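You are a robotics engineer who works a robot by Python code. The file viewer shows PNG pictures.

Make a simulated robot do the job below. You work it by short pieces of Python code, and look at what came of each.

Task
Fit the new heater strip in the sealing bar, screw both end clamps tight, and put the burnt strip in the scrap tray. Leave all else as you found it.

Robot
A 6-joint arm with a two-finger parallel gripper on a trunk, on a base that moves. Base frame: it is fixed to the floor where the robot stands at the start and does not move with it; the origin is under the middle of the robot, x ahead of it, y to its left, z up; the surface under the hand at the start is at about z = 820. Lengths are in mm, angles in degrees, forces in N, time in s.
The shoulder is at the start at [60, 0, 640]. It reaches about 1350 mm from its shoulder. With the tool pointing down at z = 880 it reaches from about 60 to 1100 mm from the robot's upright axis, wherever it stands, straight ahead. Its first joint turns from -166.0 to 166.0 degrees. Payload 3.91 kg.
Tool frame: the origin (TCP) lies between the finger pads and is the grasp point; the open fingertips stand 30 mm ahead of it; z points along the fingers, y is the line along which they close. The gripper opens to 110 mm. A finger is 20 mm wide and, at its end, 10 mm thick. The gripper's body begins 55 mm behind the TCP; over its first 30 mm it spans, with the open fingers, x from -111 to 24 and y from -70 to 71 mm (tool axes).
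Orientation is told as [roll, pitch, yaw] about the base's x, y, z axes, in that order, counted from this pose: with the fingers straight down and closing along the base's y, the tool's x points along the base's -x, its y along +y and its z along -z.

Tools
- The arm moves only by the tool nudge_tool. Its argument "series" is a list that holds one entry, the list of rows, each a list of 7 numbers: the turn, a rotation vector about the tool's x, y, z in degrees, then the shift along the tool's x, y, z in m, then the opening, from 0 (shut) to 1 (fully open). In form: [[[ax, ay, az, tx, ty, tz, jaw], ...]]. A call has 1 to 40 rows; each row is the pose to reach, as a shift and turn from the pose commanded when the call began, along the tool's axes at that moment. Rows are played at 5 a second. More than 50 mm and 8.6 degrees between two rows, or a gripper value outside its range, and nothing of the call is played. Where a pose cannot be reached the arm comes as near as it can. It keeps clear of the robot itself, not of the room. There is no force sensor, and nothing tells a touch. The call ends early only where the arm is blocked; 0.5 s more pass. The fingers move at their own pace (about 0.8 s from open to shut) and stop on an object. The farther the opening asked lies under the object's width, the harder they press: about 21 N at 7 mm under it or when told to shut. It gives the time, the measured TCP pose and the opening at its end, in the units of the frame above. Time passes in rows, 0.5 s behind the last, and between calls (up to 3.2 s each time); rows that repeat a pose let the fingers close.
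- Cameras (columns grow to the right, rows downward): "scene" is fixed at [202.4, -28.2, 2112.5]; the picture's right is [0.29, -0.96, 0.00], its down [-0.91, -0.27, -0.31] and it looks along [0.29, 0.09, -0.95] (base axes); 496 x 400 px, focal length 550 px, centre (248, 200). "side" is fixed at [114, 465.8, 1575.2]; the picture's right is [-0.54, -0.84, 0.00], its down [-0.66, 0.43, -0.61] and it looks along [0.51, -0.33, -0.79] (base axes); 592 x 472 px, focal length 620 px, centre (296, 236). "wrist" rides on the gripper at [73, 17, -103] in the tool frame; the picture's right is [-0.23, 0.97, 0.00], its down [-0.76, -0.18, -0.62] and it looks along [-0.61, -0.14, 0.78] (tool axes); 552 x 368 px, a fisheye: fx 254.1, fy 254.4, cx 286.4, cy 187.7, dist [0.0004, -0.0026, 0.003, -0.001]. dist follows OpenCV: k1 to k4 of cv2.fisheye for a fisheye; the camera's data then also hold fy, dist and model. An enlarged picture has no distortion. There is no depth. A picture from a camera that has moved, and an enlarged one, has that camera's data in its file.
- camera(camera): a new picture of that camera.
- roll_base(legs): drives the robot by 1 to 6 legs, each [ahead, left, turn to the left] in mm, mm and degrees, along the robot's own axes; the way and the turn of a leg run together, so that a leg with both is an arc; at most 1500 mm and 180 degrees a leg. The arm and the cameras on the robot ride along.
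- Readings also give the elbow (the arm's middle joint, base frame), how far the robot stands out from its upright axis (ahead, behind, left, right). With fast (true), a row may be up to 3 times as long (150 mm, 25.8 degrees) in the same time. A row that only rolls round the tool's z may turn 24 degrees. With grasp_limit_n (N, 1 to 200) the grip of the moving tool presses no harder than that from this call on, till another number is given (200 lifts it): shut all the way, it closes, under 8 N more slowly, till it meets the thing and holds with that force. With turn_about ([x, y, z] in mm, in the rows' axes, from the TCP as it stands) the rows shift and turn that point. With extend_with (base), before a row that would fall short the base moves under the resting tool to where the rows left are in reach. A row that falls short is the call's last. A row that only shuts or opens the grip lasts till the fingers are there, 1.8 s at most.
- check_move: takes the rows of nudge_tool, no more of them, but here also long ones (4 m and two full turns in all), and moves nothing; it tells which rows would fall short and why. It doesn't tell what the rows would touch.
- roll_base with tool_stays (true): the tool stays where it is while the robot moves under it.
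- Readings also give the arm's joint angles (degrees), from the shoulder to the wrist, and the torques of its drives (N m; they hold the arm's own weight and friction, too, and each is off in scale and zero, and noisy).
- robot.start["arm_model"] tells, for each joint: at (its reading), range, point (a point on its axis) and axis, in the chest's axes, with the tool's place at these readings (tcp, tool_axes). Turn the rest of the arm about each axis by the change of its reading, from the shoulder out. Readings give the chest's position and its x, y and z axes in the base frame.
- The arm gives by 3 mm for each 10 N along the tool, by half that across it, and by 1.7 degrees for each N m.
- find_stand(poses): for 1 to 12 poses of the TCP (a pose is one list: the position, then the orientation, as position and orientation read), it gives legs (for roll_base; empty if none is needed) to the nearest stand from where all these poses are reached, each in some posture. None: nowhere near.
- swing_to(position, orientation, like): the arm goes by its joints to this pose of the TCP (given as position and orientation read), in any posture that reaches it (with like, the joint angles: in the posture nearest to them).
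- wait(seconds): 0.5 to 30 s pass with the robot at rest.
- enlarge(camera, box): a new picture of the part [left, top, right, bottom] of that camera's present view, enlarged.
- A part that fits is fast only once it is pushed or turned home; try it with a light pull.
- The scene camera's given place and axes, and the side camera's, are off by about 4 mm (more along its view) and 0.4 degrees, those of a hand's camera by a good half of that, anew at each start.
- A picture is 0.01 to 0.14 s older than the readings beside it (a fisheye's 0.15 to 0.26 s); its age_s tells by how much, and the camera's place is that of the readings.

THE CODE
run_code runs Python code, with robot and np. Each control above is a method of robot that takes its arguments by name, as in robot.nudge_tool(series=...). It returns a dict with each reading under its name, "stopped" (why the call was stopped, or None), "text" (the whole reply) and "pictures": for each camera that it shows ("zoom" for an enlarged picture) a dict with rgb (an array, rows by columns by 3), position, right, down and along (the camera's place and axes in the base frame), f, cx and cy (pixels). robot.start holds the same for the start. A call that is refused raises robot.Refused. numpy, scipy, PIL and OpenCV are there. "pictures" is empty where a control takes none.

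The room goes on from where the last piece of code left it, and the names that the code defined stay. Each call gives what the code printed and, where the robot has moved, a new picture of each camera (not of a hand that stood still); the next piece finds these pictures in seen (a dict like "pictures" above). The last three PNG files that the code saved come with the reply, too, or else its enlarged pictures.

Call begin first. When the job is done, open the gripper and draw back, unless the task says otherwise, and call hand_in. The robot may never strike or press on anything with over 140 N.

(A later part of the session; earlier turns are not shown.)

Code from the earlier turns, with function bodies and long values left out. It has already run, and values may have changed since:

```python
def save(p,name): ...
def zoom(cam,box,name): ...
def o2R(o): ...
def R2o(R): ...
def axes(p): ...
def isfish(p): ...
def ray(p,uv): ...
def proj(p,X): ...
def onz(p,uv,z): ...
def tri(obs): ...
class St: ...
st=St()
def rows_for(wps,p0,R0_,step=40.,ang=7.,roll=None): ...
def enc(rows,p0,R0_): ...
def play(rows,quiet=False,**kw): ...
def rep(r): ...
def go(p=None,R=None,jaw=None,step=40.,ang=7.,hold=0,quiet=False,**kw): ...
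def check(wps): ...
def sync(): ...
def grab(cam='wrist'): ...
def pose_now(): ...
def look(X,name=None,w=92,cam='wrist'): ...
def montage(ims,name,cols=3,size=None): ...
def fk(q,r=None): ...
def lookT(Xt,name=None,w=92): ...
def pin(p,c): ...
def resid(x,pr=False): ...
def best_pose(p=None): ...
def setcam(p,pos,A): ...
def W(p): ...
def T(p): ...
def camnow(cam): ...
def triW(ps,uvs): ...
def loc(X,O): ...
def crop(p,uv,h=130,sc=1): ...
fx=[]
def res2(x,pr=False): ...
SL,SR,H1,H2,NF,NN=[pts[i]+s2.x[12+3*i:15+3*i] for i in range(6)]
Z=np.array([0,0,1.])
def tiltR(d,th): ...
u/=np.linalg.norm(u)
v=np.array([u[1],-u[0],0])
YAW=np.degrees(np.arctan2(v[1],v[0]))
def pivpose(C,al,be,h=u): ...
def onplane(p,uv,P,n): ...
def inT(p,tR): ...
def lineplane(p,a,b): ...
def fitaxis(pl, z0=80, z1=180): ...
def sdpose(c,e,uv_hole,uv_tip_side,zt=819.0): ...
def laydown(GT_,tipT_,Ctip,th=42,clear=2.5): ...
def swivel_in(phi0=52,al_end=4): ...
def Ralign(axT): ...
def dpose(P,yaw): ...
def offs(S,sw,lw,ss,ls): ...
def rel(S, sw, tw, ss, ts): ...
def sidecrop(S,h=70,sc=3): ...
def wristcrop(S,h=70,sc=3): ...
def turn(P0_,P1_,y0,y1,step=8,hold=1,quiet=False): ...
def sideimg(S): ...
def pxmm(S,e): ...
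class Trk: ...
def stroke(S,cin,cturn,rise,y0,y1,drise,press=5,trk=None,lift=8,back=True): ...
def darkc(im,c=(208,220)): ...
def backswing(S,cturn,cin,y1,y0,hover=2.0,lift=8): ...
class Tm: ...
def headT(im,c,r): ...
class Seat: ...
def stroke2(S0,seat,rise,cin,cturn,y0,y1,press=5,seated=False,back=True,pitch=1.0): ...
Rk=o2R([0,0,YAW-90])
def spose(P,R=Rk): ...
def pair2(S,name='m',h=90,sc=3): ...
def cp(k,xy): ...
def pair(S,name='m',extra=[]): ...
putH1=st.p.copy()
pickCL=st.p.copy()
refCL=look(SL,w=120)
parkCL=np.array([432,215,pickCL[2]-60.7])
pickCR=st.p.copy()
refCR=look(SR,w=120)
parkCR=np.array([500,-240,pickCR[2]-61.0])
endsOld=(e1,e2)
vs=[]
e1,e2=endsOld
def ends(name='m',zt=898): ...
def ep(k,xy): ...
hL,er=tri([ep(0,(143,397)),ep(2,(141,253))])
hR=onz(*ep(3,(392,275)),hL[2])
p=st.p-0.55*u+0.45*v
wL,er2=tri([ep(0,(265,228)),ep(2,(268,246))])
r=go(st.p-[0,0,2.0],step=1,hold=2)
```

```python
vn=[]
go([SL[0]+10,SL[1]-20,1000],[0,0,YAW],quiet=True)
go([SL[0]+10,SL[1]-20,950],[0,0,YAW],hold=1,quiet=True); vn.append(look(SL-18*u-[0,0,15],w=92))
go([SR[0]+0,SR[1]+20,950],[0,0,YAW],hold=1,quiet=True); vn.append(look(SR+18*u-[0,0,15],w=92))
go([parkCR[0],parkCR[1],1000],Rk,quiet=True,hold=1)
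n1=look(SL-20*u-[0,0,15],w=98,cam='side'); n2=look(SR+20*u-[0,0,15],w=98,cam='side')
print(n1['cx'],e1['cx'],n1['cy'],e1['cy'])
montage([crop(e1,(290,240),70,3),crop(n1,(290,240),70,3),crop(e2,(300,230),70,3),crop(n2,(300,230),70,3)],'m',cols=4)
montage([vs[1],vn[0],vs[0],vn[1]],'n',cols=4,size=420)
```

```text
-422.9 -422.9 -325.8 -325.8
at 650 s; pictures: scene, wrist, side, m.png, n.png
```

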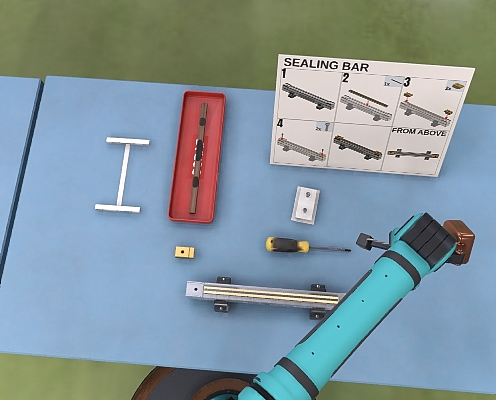

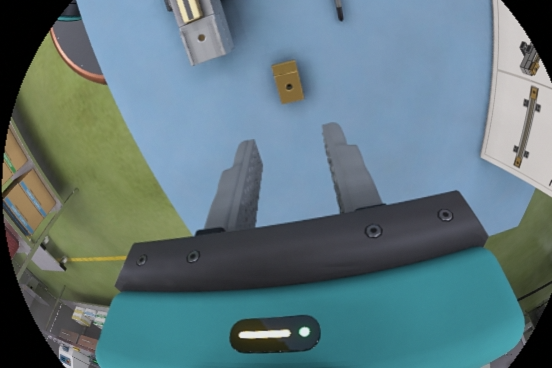

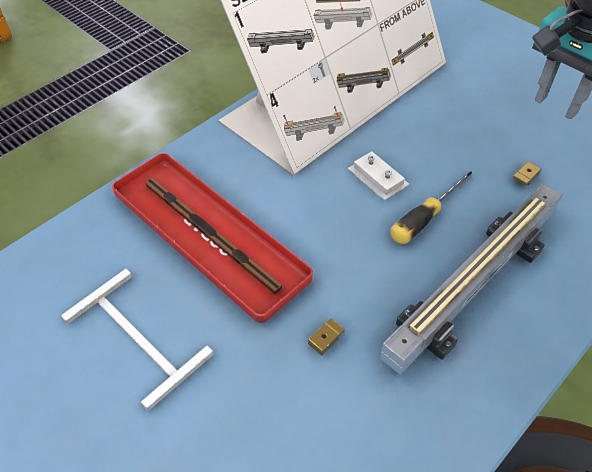

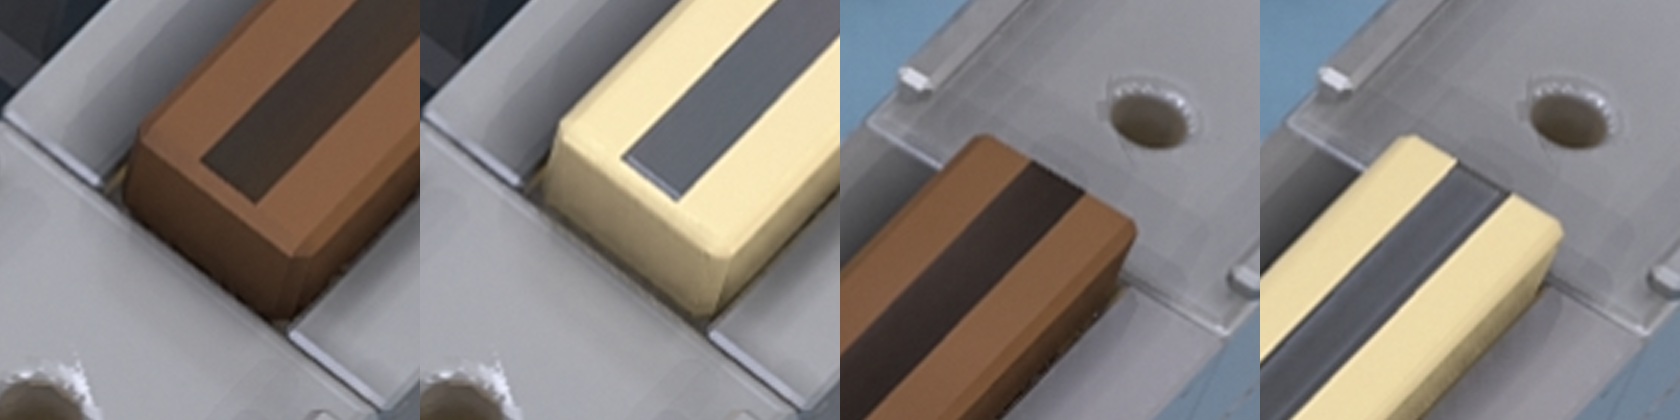

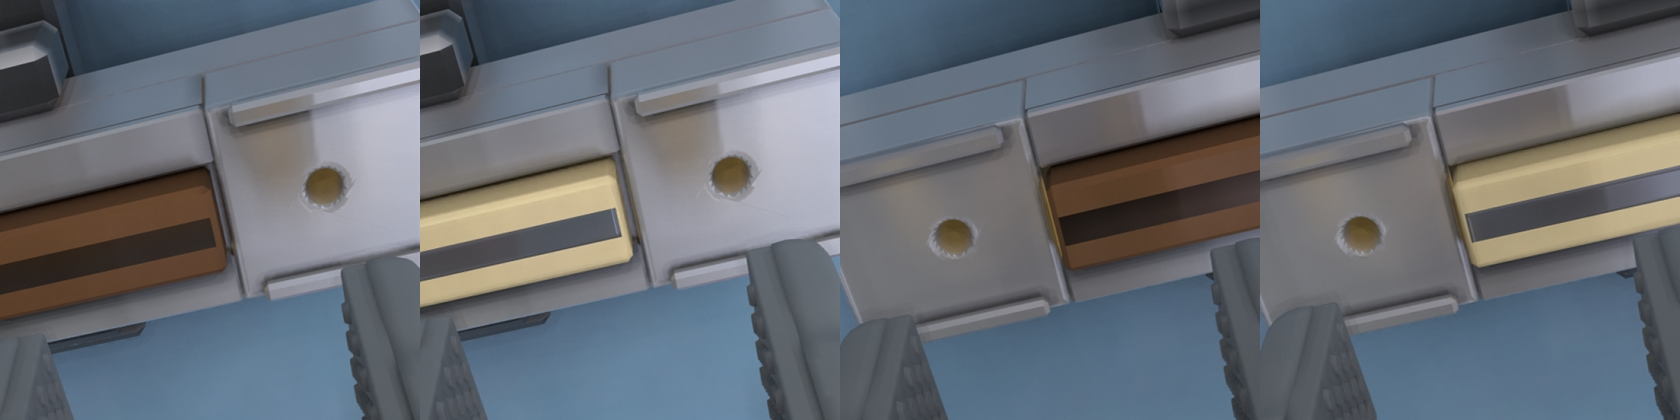

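```python
go(parkCR+[0,0,25],quiet=True); go(parkCR+[0,0,0.8],step=6,hold=1)
go(jaw=0.0,hold=4); a=lookT([0,0,30],w=120)
go(st.p+[0,0,15],step=4,quiet=True); go(st.p+[0,0,95],quiet=True)
go(pickCR+[0,0,40],quiet=True); go(pickCR+[0,0,6],step=6,hold=2)
b=look(SR,w=120); e=look(SR,w=98,cam='side')
montage([refCR,b,e],'m')
```

```text
pos [499.9, -239.4, 857.0] ori [-0.1, 0.1, -77.5] grip 39.2 err [-0.1   0.6   0.29] [0.08 0.12 0.12] q [28.7, -6.7, 0.0, 119.6, 0.1, 67.2, 48.8]
pos [499.6, -239.4, 856.9] ori [-0.1, 0.2, -77.5] grip 25.9 err [-0.4   0.6   0.19] [0.17 0.14 0.12] q [28.8, -6.7, 0.0, 119.6, 0.2, 67.2, 48.8]
pos [421.5, -175.7, 924.0] ori [-0.2, 0.2, -77.5] grip 25.9 err [-2.26  0.56  1.09] [0.15 0.24 0.12] q [26.0, -18.2, 0.0, 122.2, 0.1, 76.2, 51.6]
at 659 s; pictures: scene, wrist, side, m.png
```

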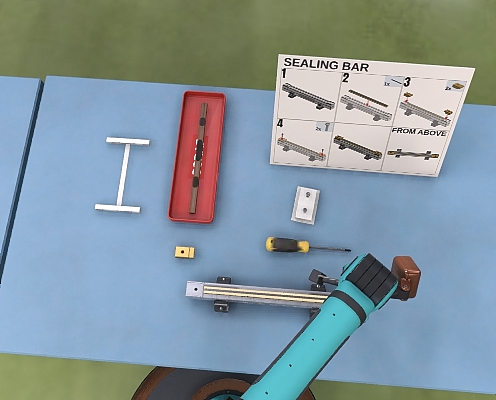

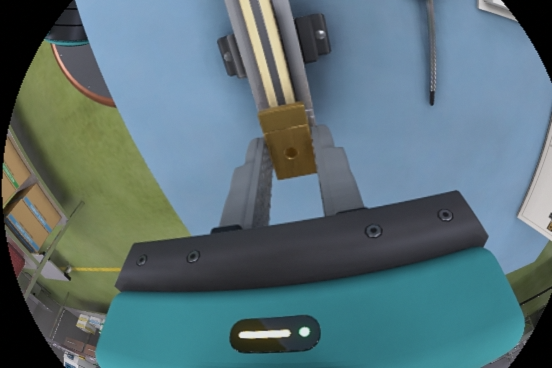

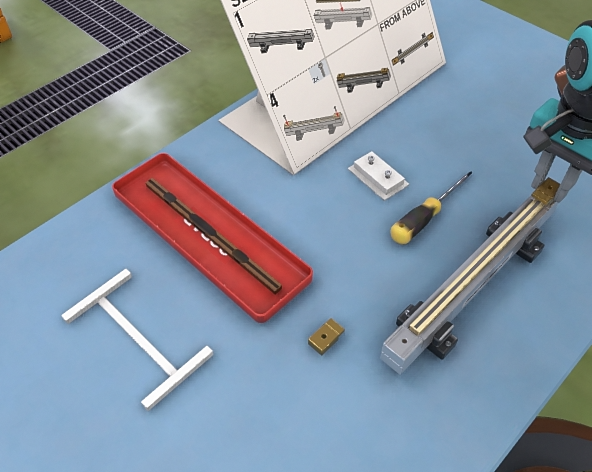

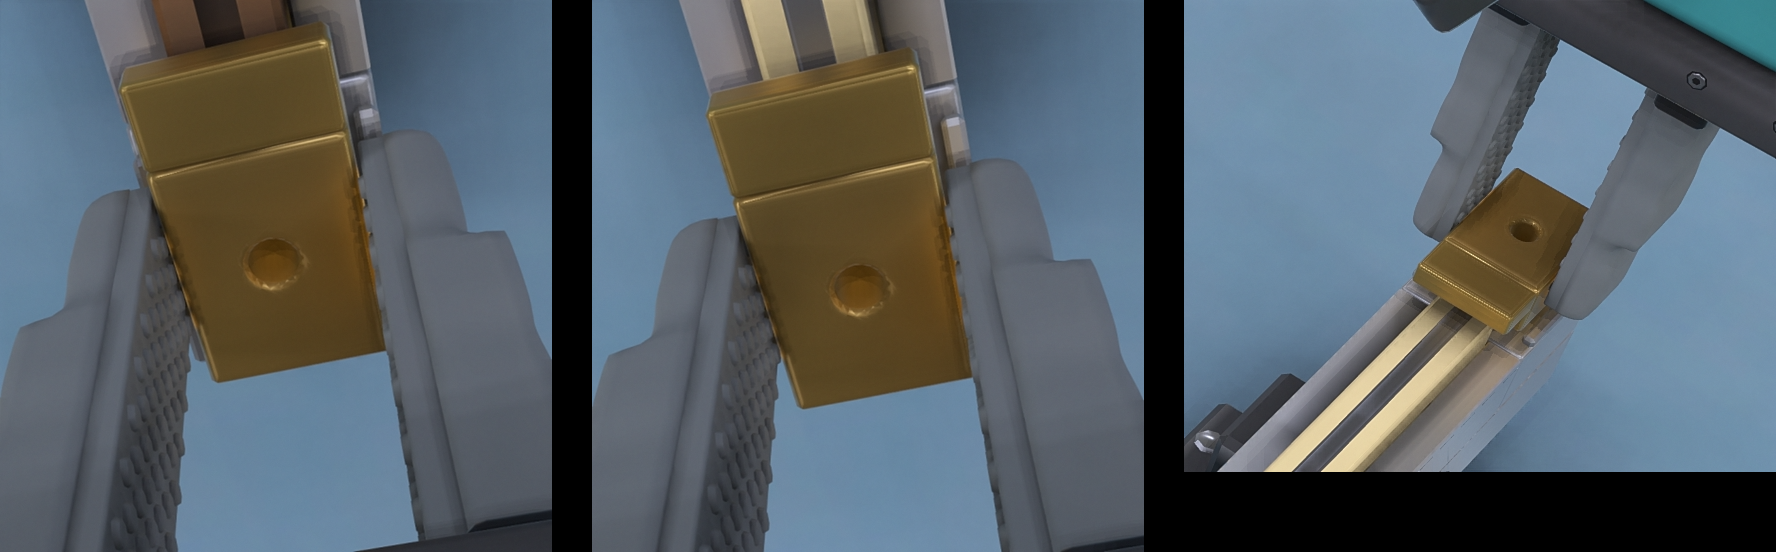

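```python
def cmp_side(S,ref,name='m',h=110,sc=3):
    e=look(S,w=98,cam='side'); uv=np.round(proj(W(e),S-[0,0,4])); uv0=uv-[e['cx'],e['cy']]+[ref['cx'],ref['cy']]
    montage([crop(ref,uv0,h,sc),crop(e,uv,h,sc)],name,cols=2)
    return e
r=go(pickCR+[0.3,0,1.0],step=1.5,hold=2); print(r['joint torques'])
e=cmp_side(SR,fx[1][0])
k=lambda S,d_:(proj(W(e),S+d_)-proj(W(e),S))*3
print('px per mm u,v,z',k(SR,u),k(SR,v),k(SR,Z))
b=look(SR,w=120); montage([refCR,b],'n',cols=2)
```

```text
pos [422.0, -175.5, 917.6] ori [-0.1, 0.1, -77.5] grip 25.9 err [-2.06  0.76 -0.31] [0.08 0.12 0.12] q [25.9, -18.0, 0.0, 122.7, 0.1, 75.5, 51.6]
[-3.3, -8.42, 1.09, -24.62, 0.27, 0.14, 0.18]
px per mm u,v,z [-6.38  6.48] [-10.86  -6.35] [ 3.94 -8.24]
at 661 s; pictures: scene, wrist, side, m.png, n.png
```

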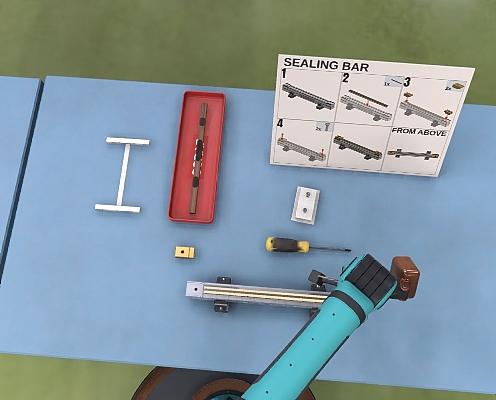

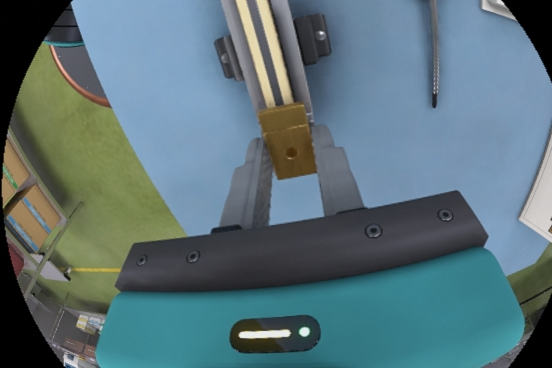

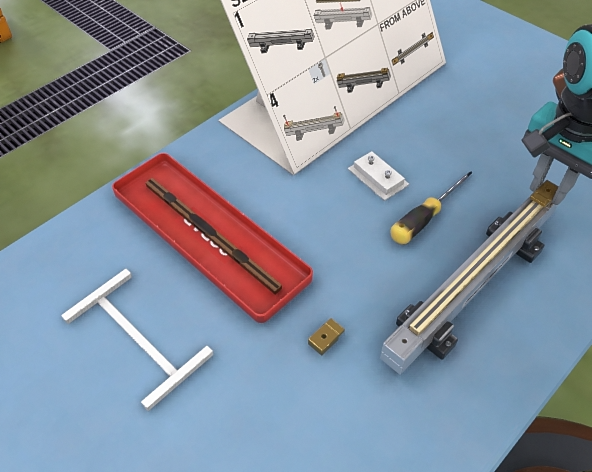

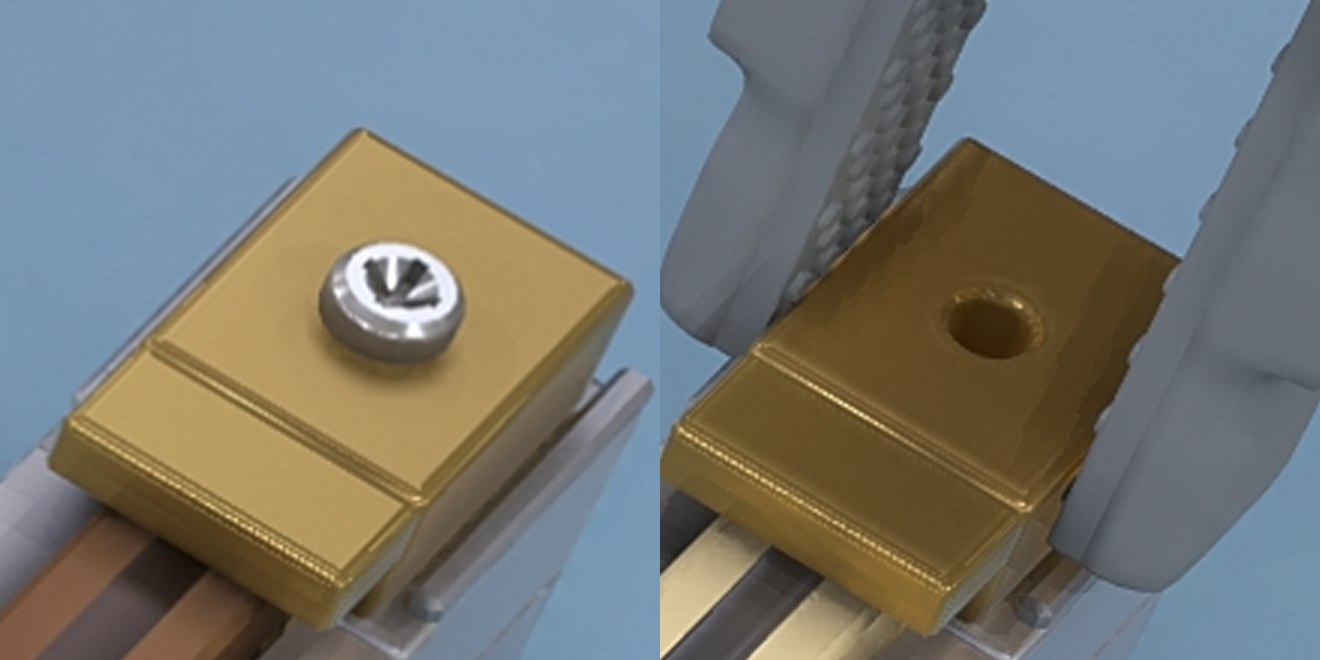

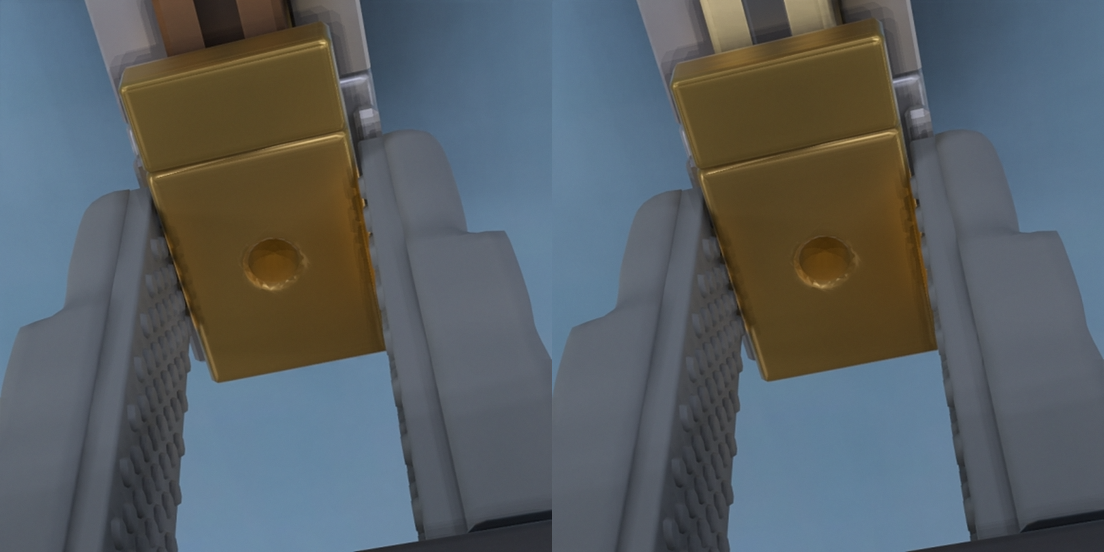

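```python
r=go(st.p-[0,0,1.2]-0.2*u,step=1,hold=1); print(r['joint torques'])
go(jaw=0.36,hold=3,quiet=True); b0=look(SR,w=120)
go(st.p+[0,0,25],step=6,quiet=True); go(st.p+[0,0,50],quiet=True)
go([parkCL[0],parkCL[1],985],quiet=True); go(parkCL+[0,0,25],quiet=True); go(parkCL+[0,0,0.8],step=6,hold=1)
go(jaw=0.0,hold=4)
go(st.p+[0,0,15],step=4,quiet=True); go(st.p+[0,0,95],quiet=True)
go(pickCL+[0,0,40],quiet=True); go(pickCL+[0,0,6],step=6,hold=2)
b=look(SL,w=120)
montage([b0,refCL,b],'m')
```

```text
pos [423.2, -176.0, 917.6] ori [-0.2, 0.1, -77.5] grip 25.9 err [-0.9   0.45  0.89] [0.05 0.22 0.12] q [25.9, -17.9, 0.0, 122.7, 0.1, 75.4, 51.7]
[-3.71, -9.66, 1.2, -24.6, 0.38, 0.24, 0.24]
pos [430.9, 214.0, 856.9] ori [-0.2, 0.1, -77.5] grip 40.0 err [-1.1  -1.    1.03] [0.05 0.22 0.12] q [-30.0, -13.9, 0.0, 126.0, 0.3, 67.9, 107.5]
pos [430.8, 214.1, 856.6] ori [-0.2, 0.1, -77.5] grip 25.9 err [-1.2  -0.9   0.73] [0.05 0.22 0.12] q [-30.0, -13.8, 0.0, 126.0, 0.3, 67.9, 107.5]
pos [352.1, 149.9, 922.9] ori [-0.2, 0.2, -77.6] grip 25.9 err [-0.03 -0.16  1.13] [0.15 0.24 0.02] q [-27.1, -26.0, 0.0, 127.6, 0.3, 78.5, 104.6]
at 678 s; pictures: scene, wrist, side, m.png
```

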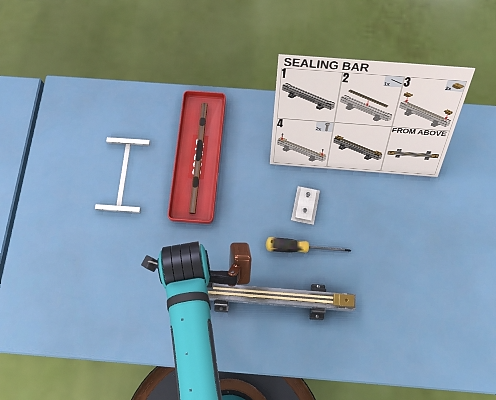

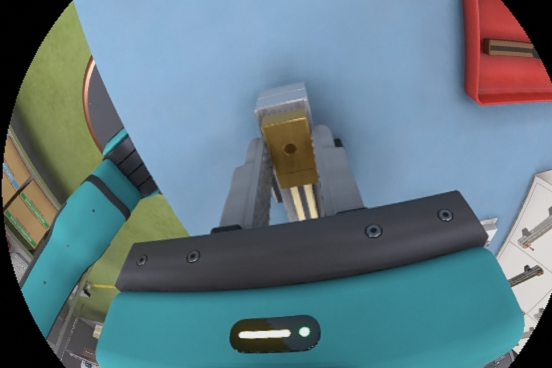

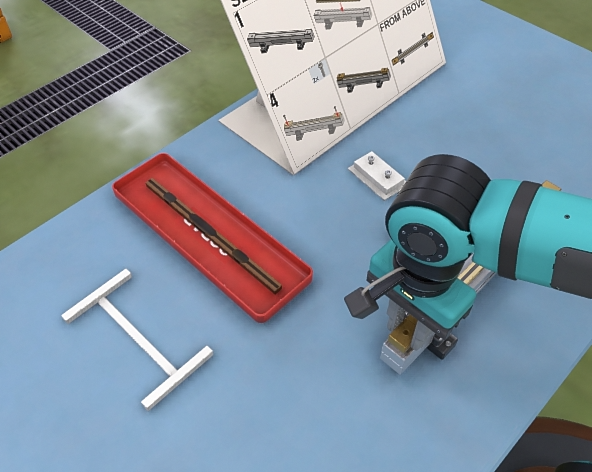

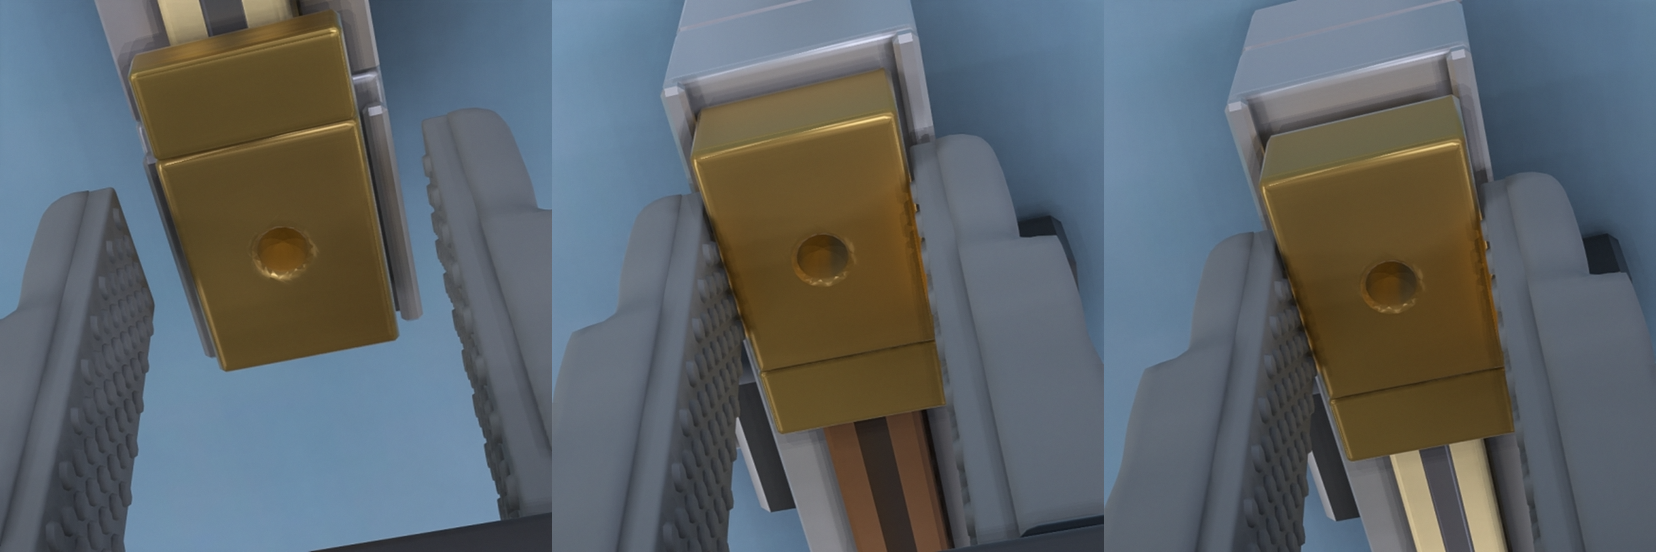

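```python
def relc(p,r1,r2,h,zr,zh=22): 
    m=(onz(T(p),r1,zr)+onz(T(p),r2,zr))/2; return onz(T(p),h,zh)-m, np.linalg.norm(onz(T(p),r1,zr)-onz(T(p),r2,zr))
d0,w0_=relc(refCL,(120,92),(352,38),(272,260),33.5); d1_,w1_=relc(b,(130,108),(353,53),(289,287),39.5); print(d0,w0_,d1_,w1_)
cor=Rk@np.array([*(d0-d1_)[:2],0]); print(cor)
r=go(st.p+cor-[0,0,5],step=1.5,hold=2); print(r['joint torques'])
b=look(SL,w=120); e=look(SL,w=98,cam='side'); montage([refCL,b,e],'m')
```

```text
[-22.03  -0.18 -11.5 ] 30.176624768672454 [-21.65   1.52 -17.5 ] 30.221215790964425
[-1.58 -0.74  0.  ]
pos [350.5, 147.8, 919.7] ori [-0.1, 0.2, -77.7] grip 25.9 err [-0.06 -1.53  2.93] [ 0.17  0.14 -0.08] q [-27.0, -26.1, 0.0, 128.0, 0.2, 78.0, 104.5]
[-3.4, 1.23, 1.23, -21.23, 0.09, 0.44, 0.13]
at 679 s; pictures: scene, wrist, side, m.png
```

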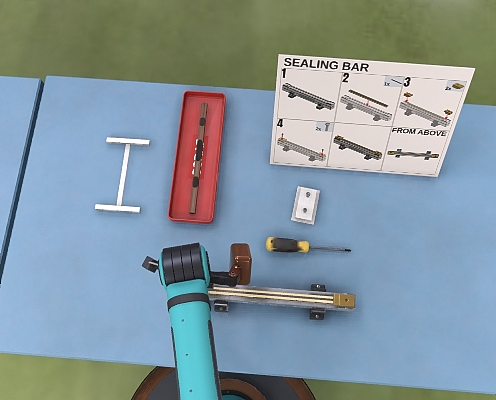

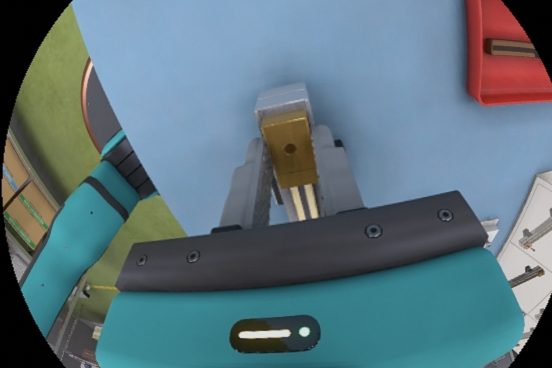

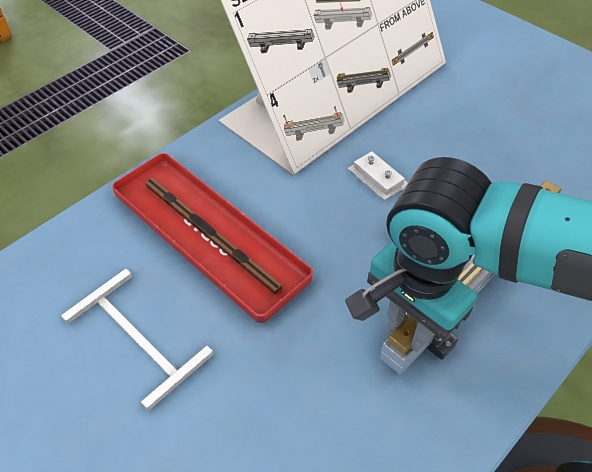

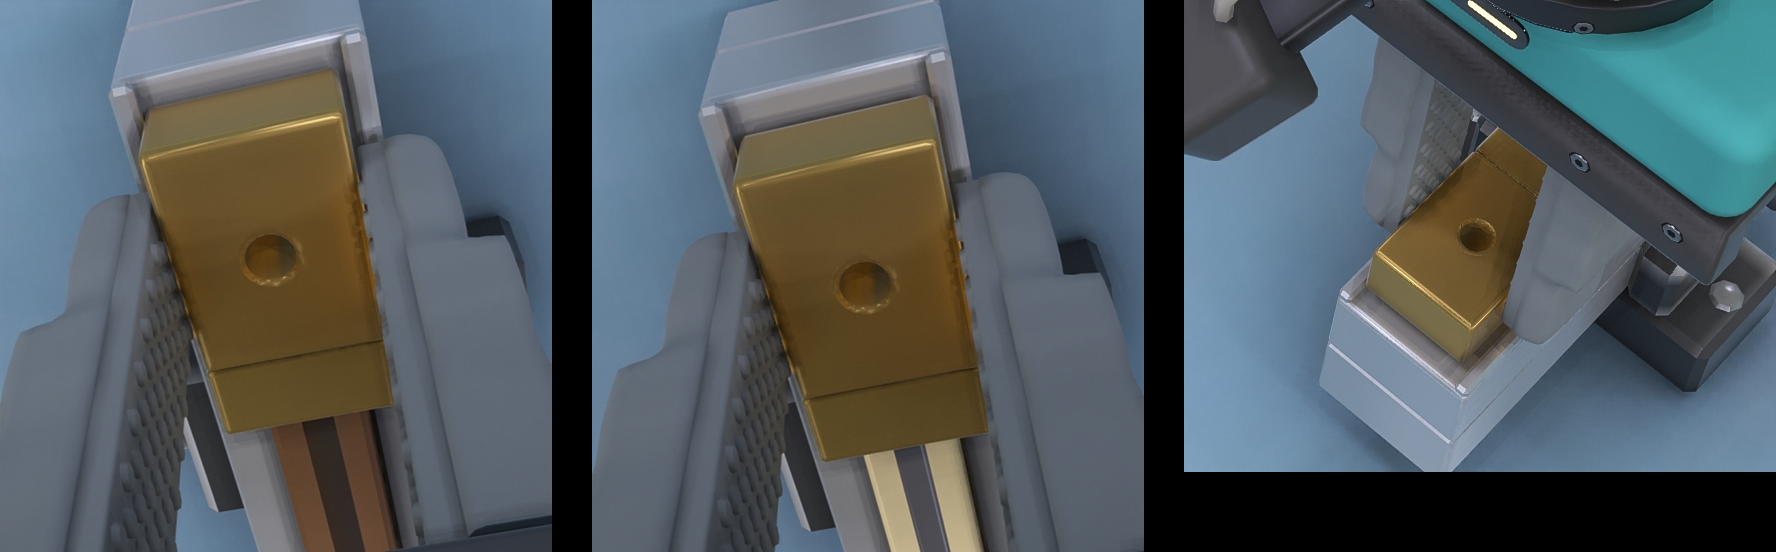

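```python
d1_,w1_=relc(b,(118,112),(346,58),(274,287),36); print(d0,w0_,d1_,w1_)
go(st.p+[0,0,4.5],step=1.5,hold=1)
cor=Rk@np.array([*(d0-d1_)[:2],0]); print(cor)
go(st.p+cor,hold=2)
b=look(SL,w=120); e=look(SL,w=98,cam='side'); montage([refCL,b,e],'m')
```

```text
[-22.03  -0.18 -11.5 ] 30.176624768672454 [-22.14   0.59 -14.  ] 30.13380721075829
pos [349.5, 149.4, 920.8] ori [-0.2, 0.2, -77.6] grip 25.9 err [-1.06  0.07 -0.47] [0.15 0.24 0.02] q [-27.1, -26.2, 0.0, 127.9, 0.3, 78.4, 104.7]
[-0.78 -0.05  0.  ]
pos [348.4, 147.0, 921.6] ori [-0.2, 0.2, -77.6] grip 25.9 err [-1.37 -2.28  0.33] [0.15 0.24 0.02] q [-27.1, -26.3, 0.0, 127.9, 0.3, 78.5, 104.7]
at 681 s; pictures: scene, wrist, side, m.png
```

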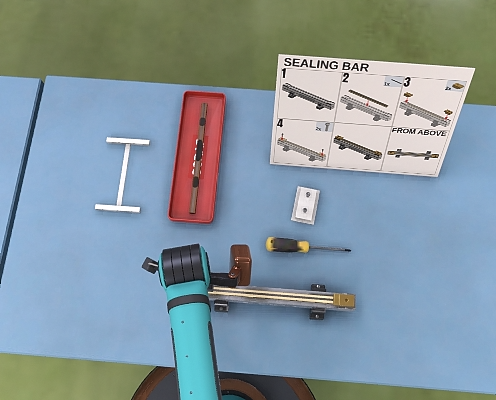

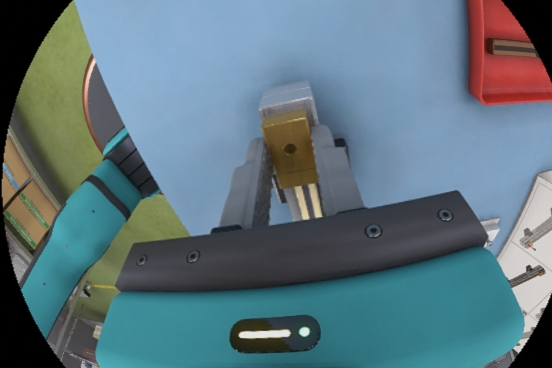

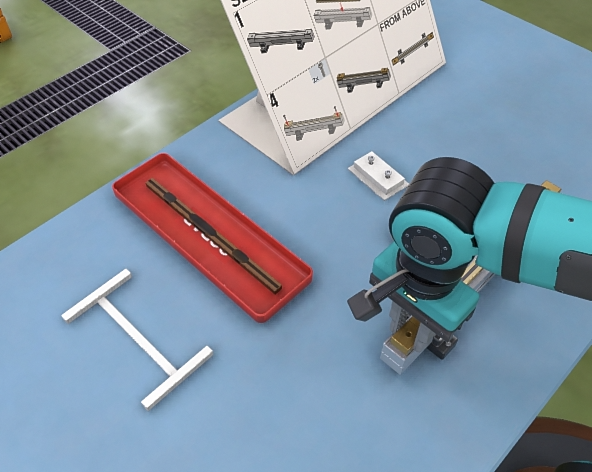

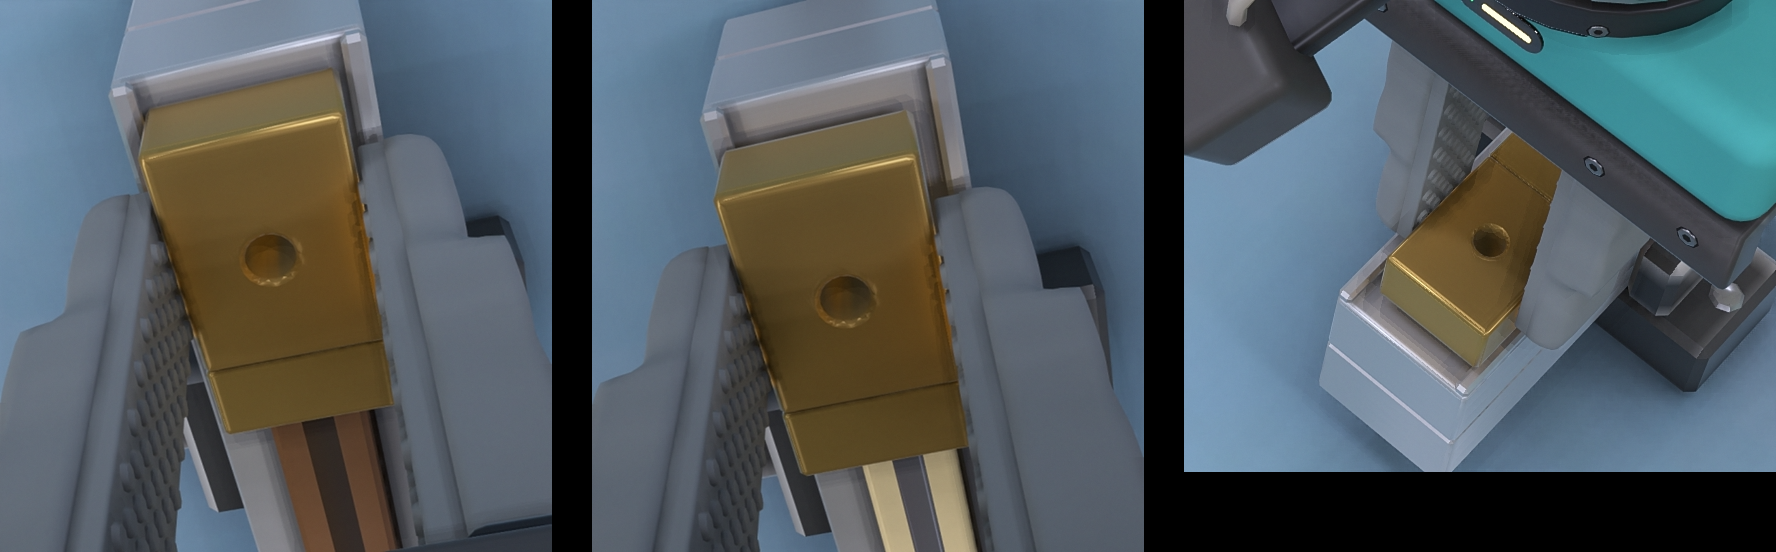

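```python
d1_,w1_=relc(b,(122,118),(345,63),(255,302),38.5); print(d0,w0_,d1_,w1_)
cor=Rk@np.array([*(d0-d1_)[:2],0]); print(cor)
go(st.p+cor*0.8-[0,0,1],hold=2)
b=look(SL,w=120); e=look(SL,w=98,cam='side'); montage([refCL,b,e],'m')
```

```text
[-22.03  -0.18 -11.5 ] 30.176624768672454 [-21.95  -2.05 -16.5 ] 29.909412275449753
[1.84 0.33 0.  ]
pos [350.4, 149.0, 921.5] ori [-0.3, 0.2, -77.6] grip 25.9 err [-0.84 -0.54  1.23] [0.13 0.34 0.02] q [-27.1, -26.1, 0.0, 127.8, 0.3, 78.4, 104.6]
at 682 s; pictures: scene, wrist, side, m.png
```

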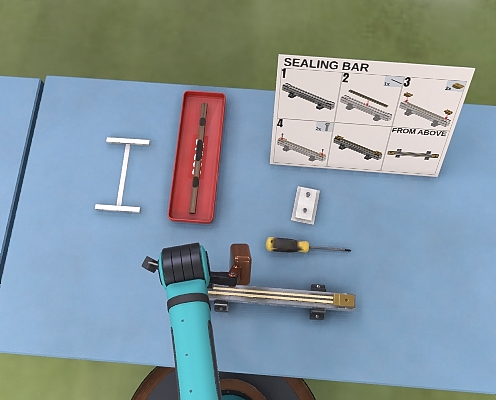

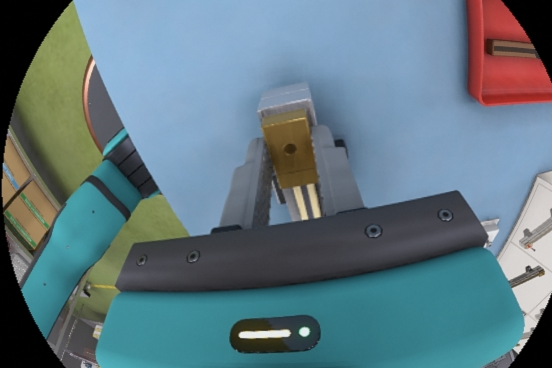

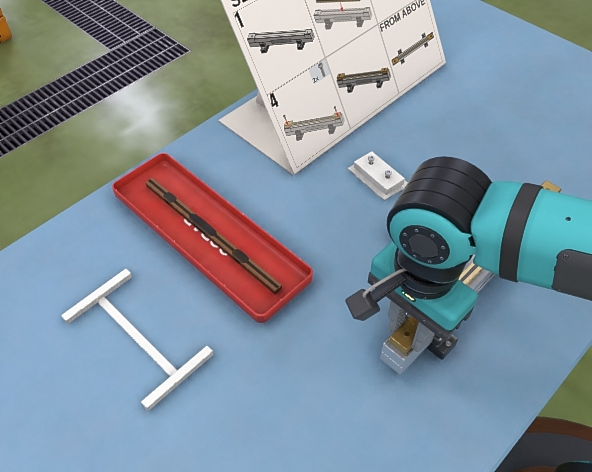

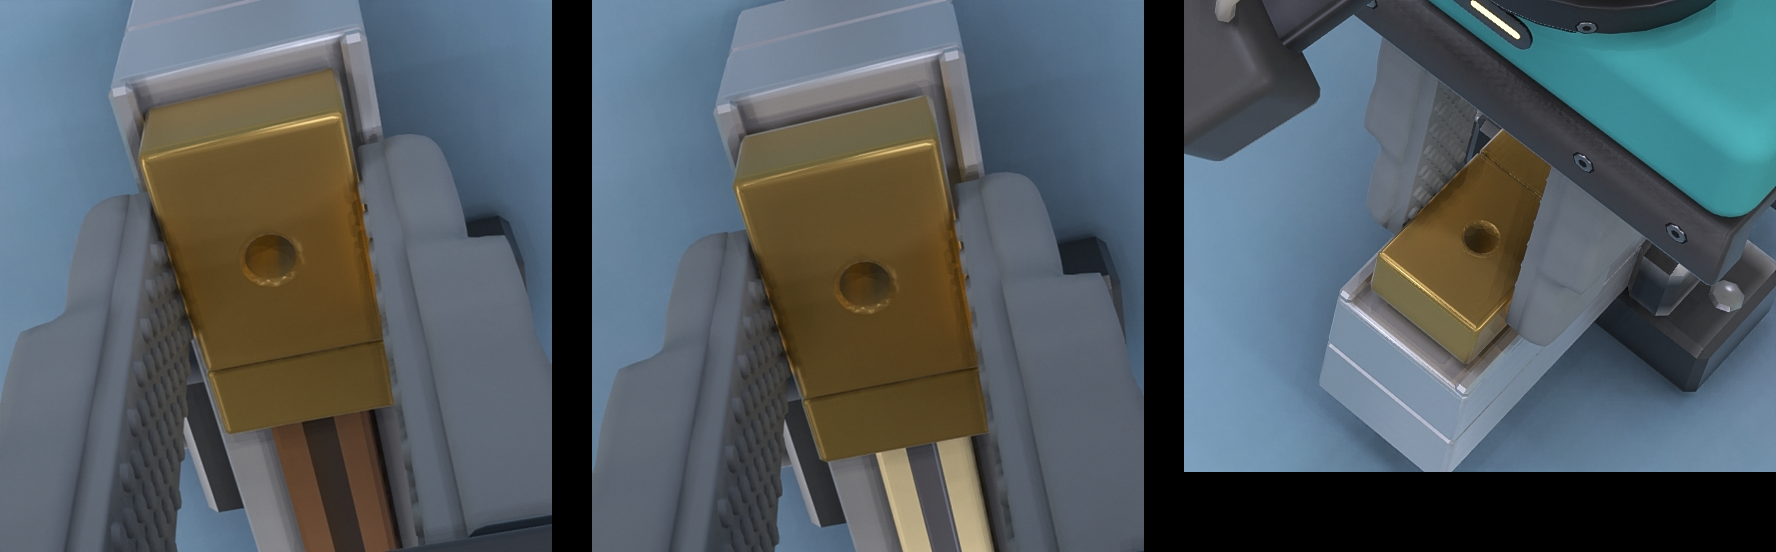

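```python
d1_,w1_=relc(b,(133,108),(359,56),(274,287),37.5); print(d0,w0_,d1_,w1_)
cor=Rk@np.array([*(d0-d1_)[:2],0]); print(cor)
go(st.p+cor*0.7,hold=1)
r=go(st.p-[0,0,3.5],step=1,hold=2); print(r['joint torques'],st.p-pickCL)
b=look(SL,w=120); e=look(SL,w=98,cam='side'); montage([refCL,b,e],'m')
```

```text
[-22.03  -0.18 -11.5 ] 30.176624768672454 [-21.58  -1.12 -15.5 ] 30.034357966495982
[ 1.01 -0.24  0.  ]
pos [350.6, 149.0, 921.5] ori [-0.2, 0.2, -77.6] grip 25.9 err [-1.35 -0.37  1.23] [0.15 0.24 0.02] q [-27.0, -26.1, 0.0, 127.8, 0.3, 78.4, 104.6]
pos [351.0, 150.3, 919.1] ori [-0.3, 0.2, -77.6] grip 25.9 err [-0.95  0.93  2.33] [0.13 0.34 0.02] q [-26.9, -25.9, 0.0, 128.0, 0.3, 78.1, 104.4]
[-3.45, 0.28, 1.35, -25.18, 0.09, 0.0, 0.13] [-0.18 -0.69  1.  ]
at 683 s; pictures: scene, wrist, side, m.png
```

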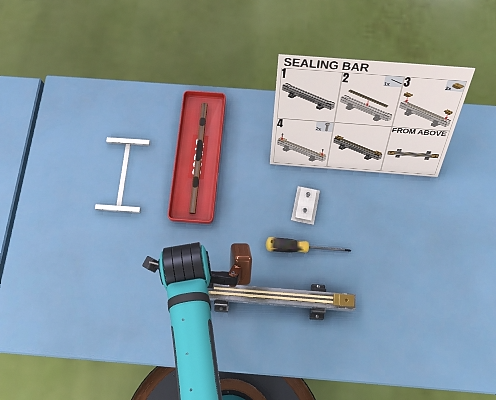

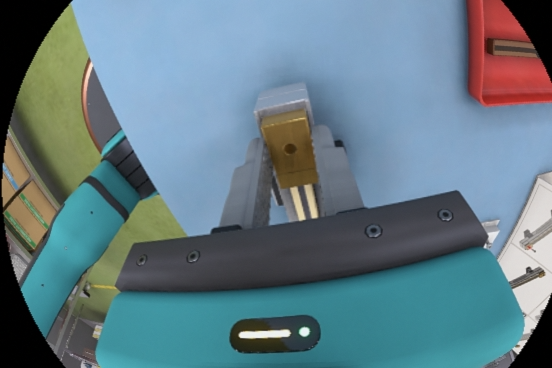

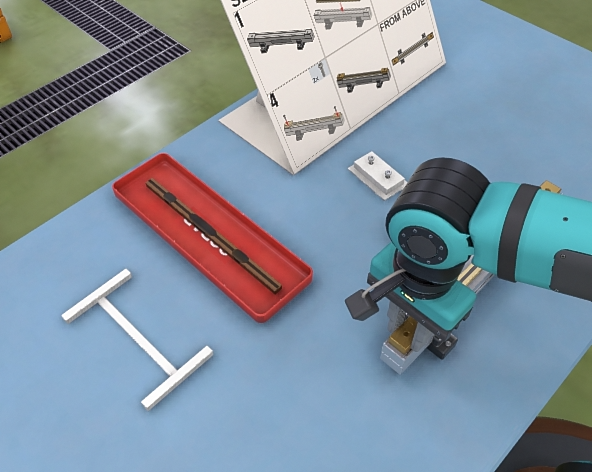

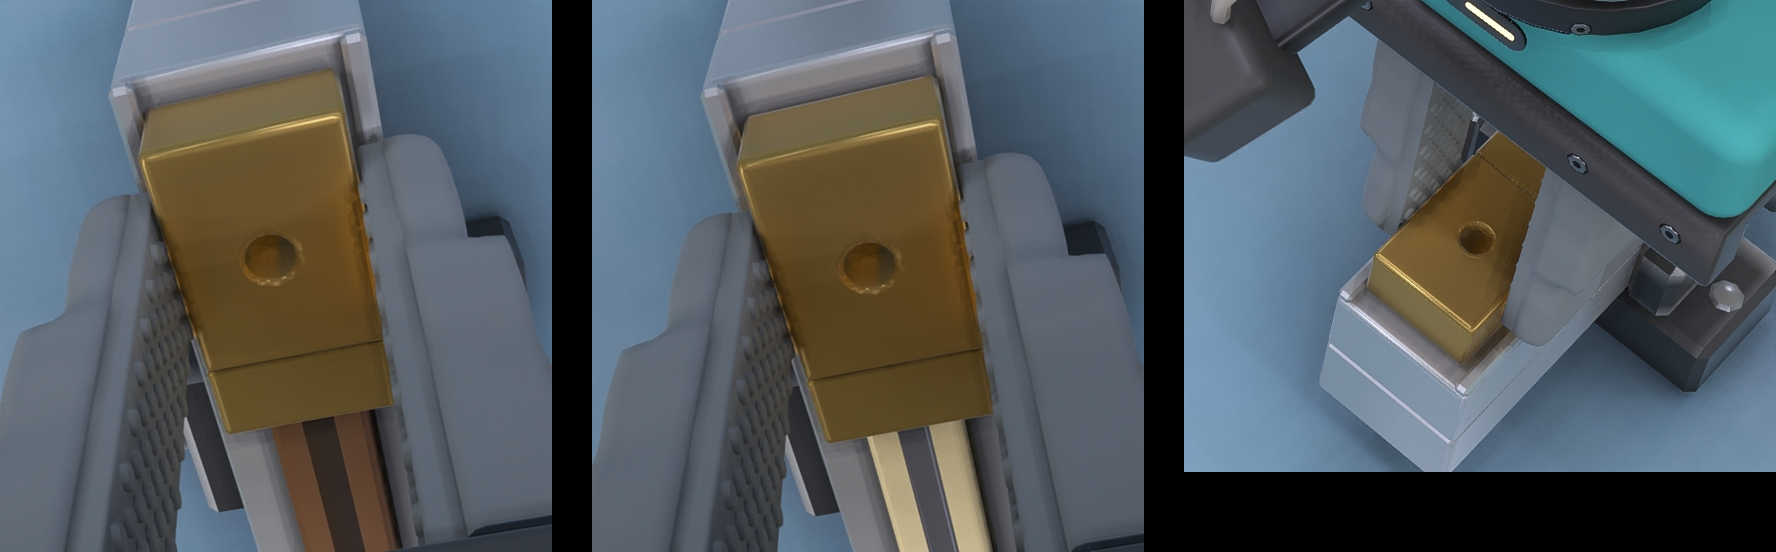

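```python
r=go(st.p-[0,0,2.2]-0.4*v,step=0.8,hold=2); print(r['joint torques'])
b=look(SL,w=120)
go(jaw=0.36,hold=3,quiet=True); b2=look(SL,w=120)
go(st.p+[0,0,25],step=6,quiet=True); go(st.p+[0,0,60],jaw=0.18,quiet=True)
go(putH1+[0,0,110],quiet=True,hold=1)
montage([refCL,b,b2],'m')
def cmp_side(S,ref,name='m',h=110,sc=3):
    e=look(S,w=98,cam='side'); X=S-[0,0,6]; a_=crop(ref,proj(W(ref),X),h,sc); b_=crop(e,proj(W(e),X),h,sc)
    if name: montage([a_,b_],name,cols=2)
    return a_,b_
cmp_side(SL,fx[0][0],'n')
```

```text
pos [350.9, 148.5, 914.7] ori [-0.2, 0.2, -77.6] grip 25.9 err [-0.66 -0.79  0.13] [0.15 0.24 0.02] q [-27.0, -26.0, 0.0, 128.2, 0.3, 77.9, 104.5]
[-3.25, 0.1, 0.4, -22.34, 0.11, 0.53, 0.09]
at 690 s; pictures: scene, wrist, side, m.png, n.png
```

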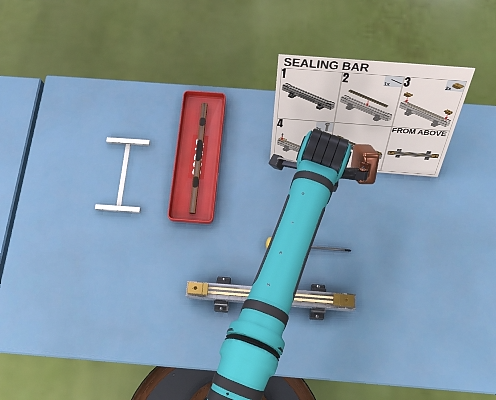

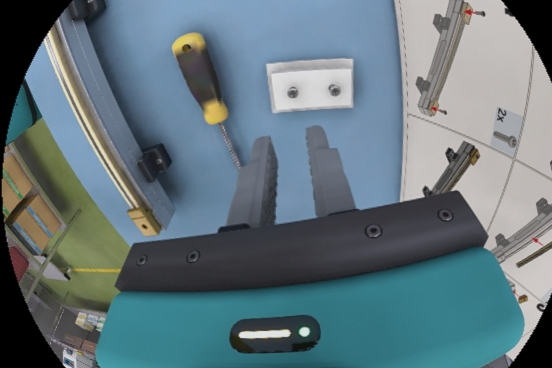

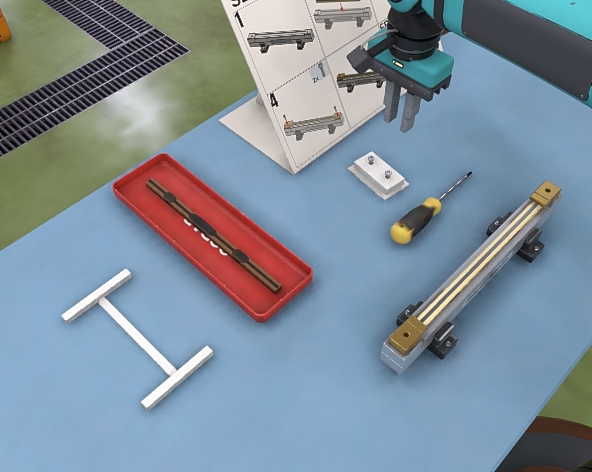

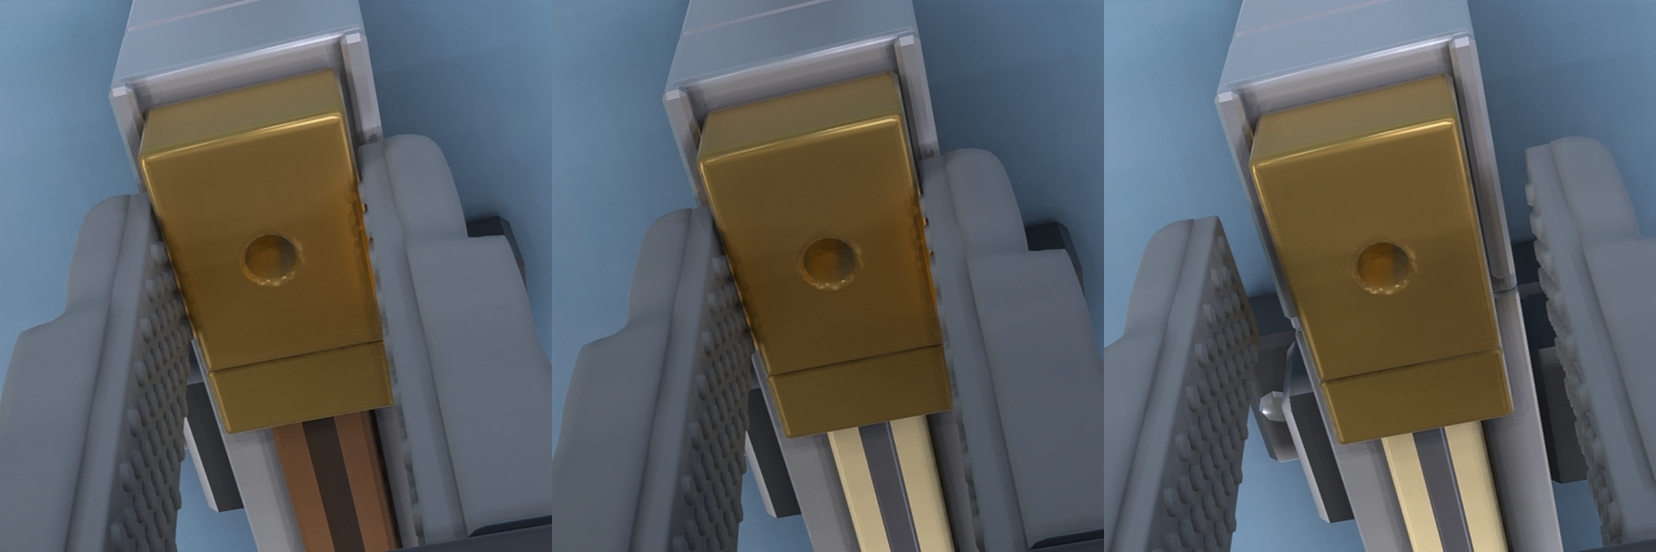

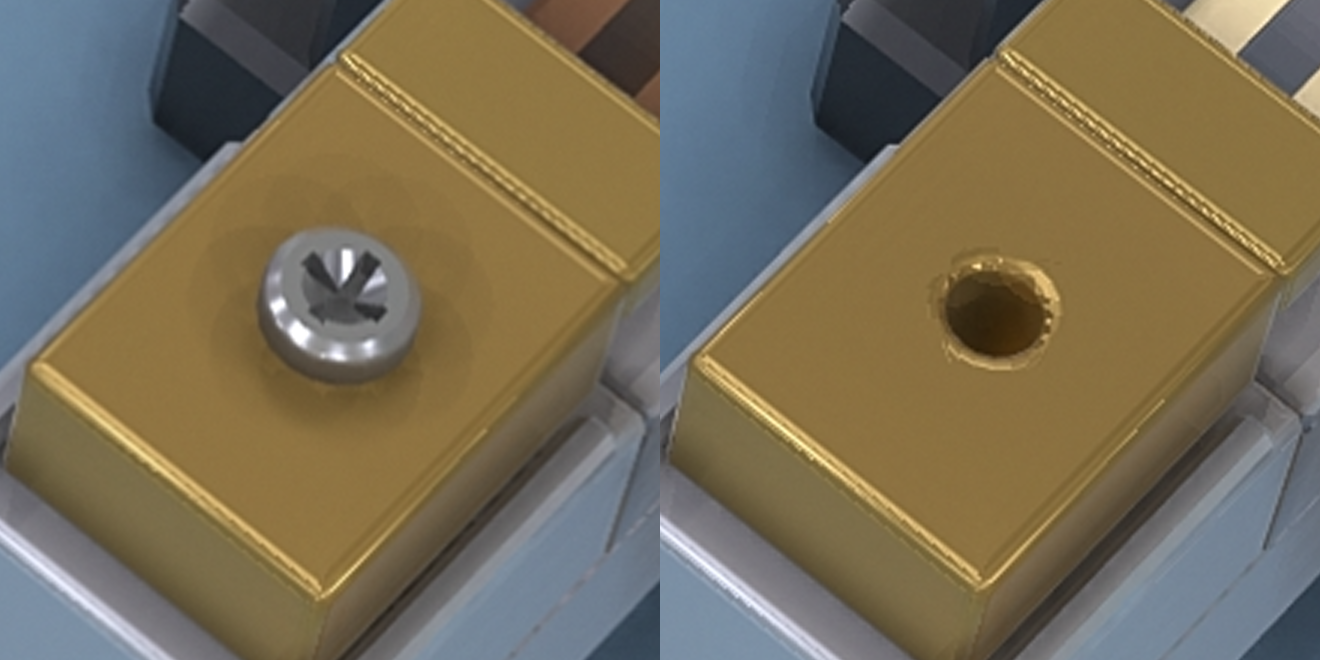

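```python
cmp_side(SR,fx[1][0],'n')
go(putH1+[0,0,25],quiet=True); go(putH1+[0,0,0.8]-Rk[:,0]*2.0,step=5,hold=2)
a=lookT([0,0,30],w=92); print(proj(T(a),[0,0,24]))
go(jaw=0.0,hold=4)
go(st.p+[0,0,6],step=1.5,quiet=True); go(st.p+[0,0,20],step=3,hold=1,quiet=True)
b=lookT([0,0,35],w=92); montage([a,b],'m',cols=2)
```

```text
pos [611.2, -36.1, 872.8] ori [-0.3, 0.3, -77.6] grip 19.7 err [-1.31 -1.65  0.55] [0.23 0.36 0.02] q [3.8, -2.1, 0.0, 113.3, 0.2, 69.0, 73.7]
[277.57 312.14]
pos [610.9, -35.7, 872.7] ori [-0.3, 0.3, -77.6] grip 10.0 err [-1.61 -1.25  0.45] [0.23 0.36 0.02] q [3.7, -2.1, 0.0, 113.3, 0.2, 69.1, 73.8]
at 698 s; pictures: scene, wrist, side, n.png, m.png
```

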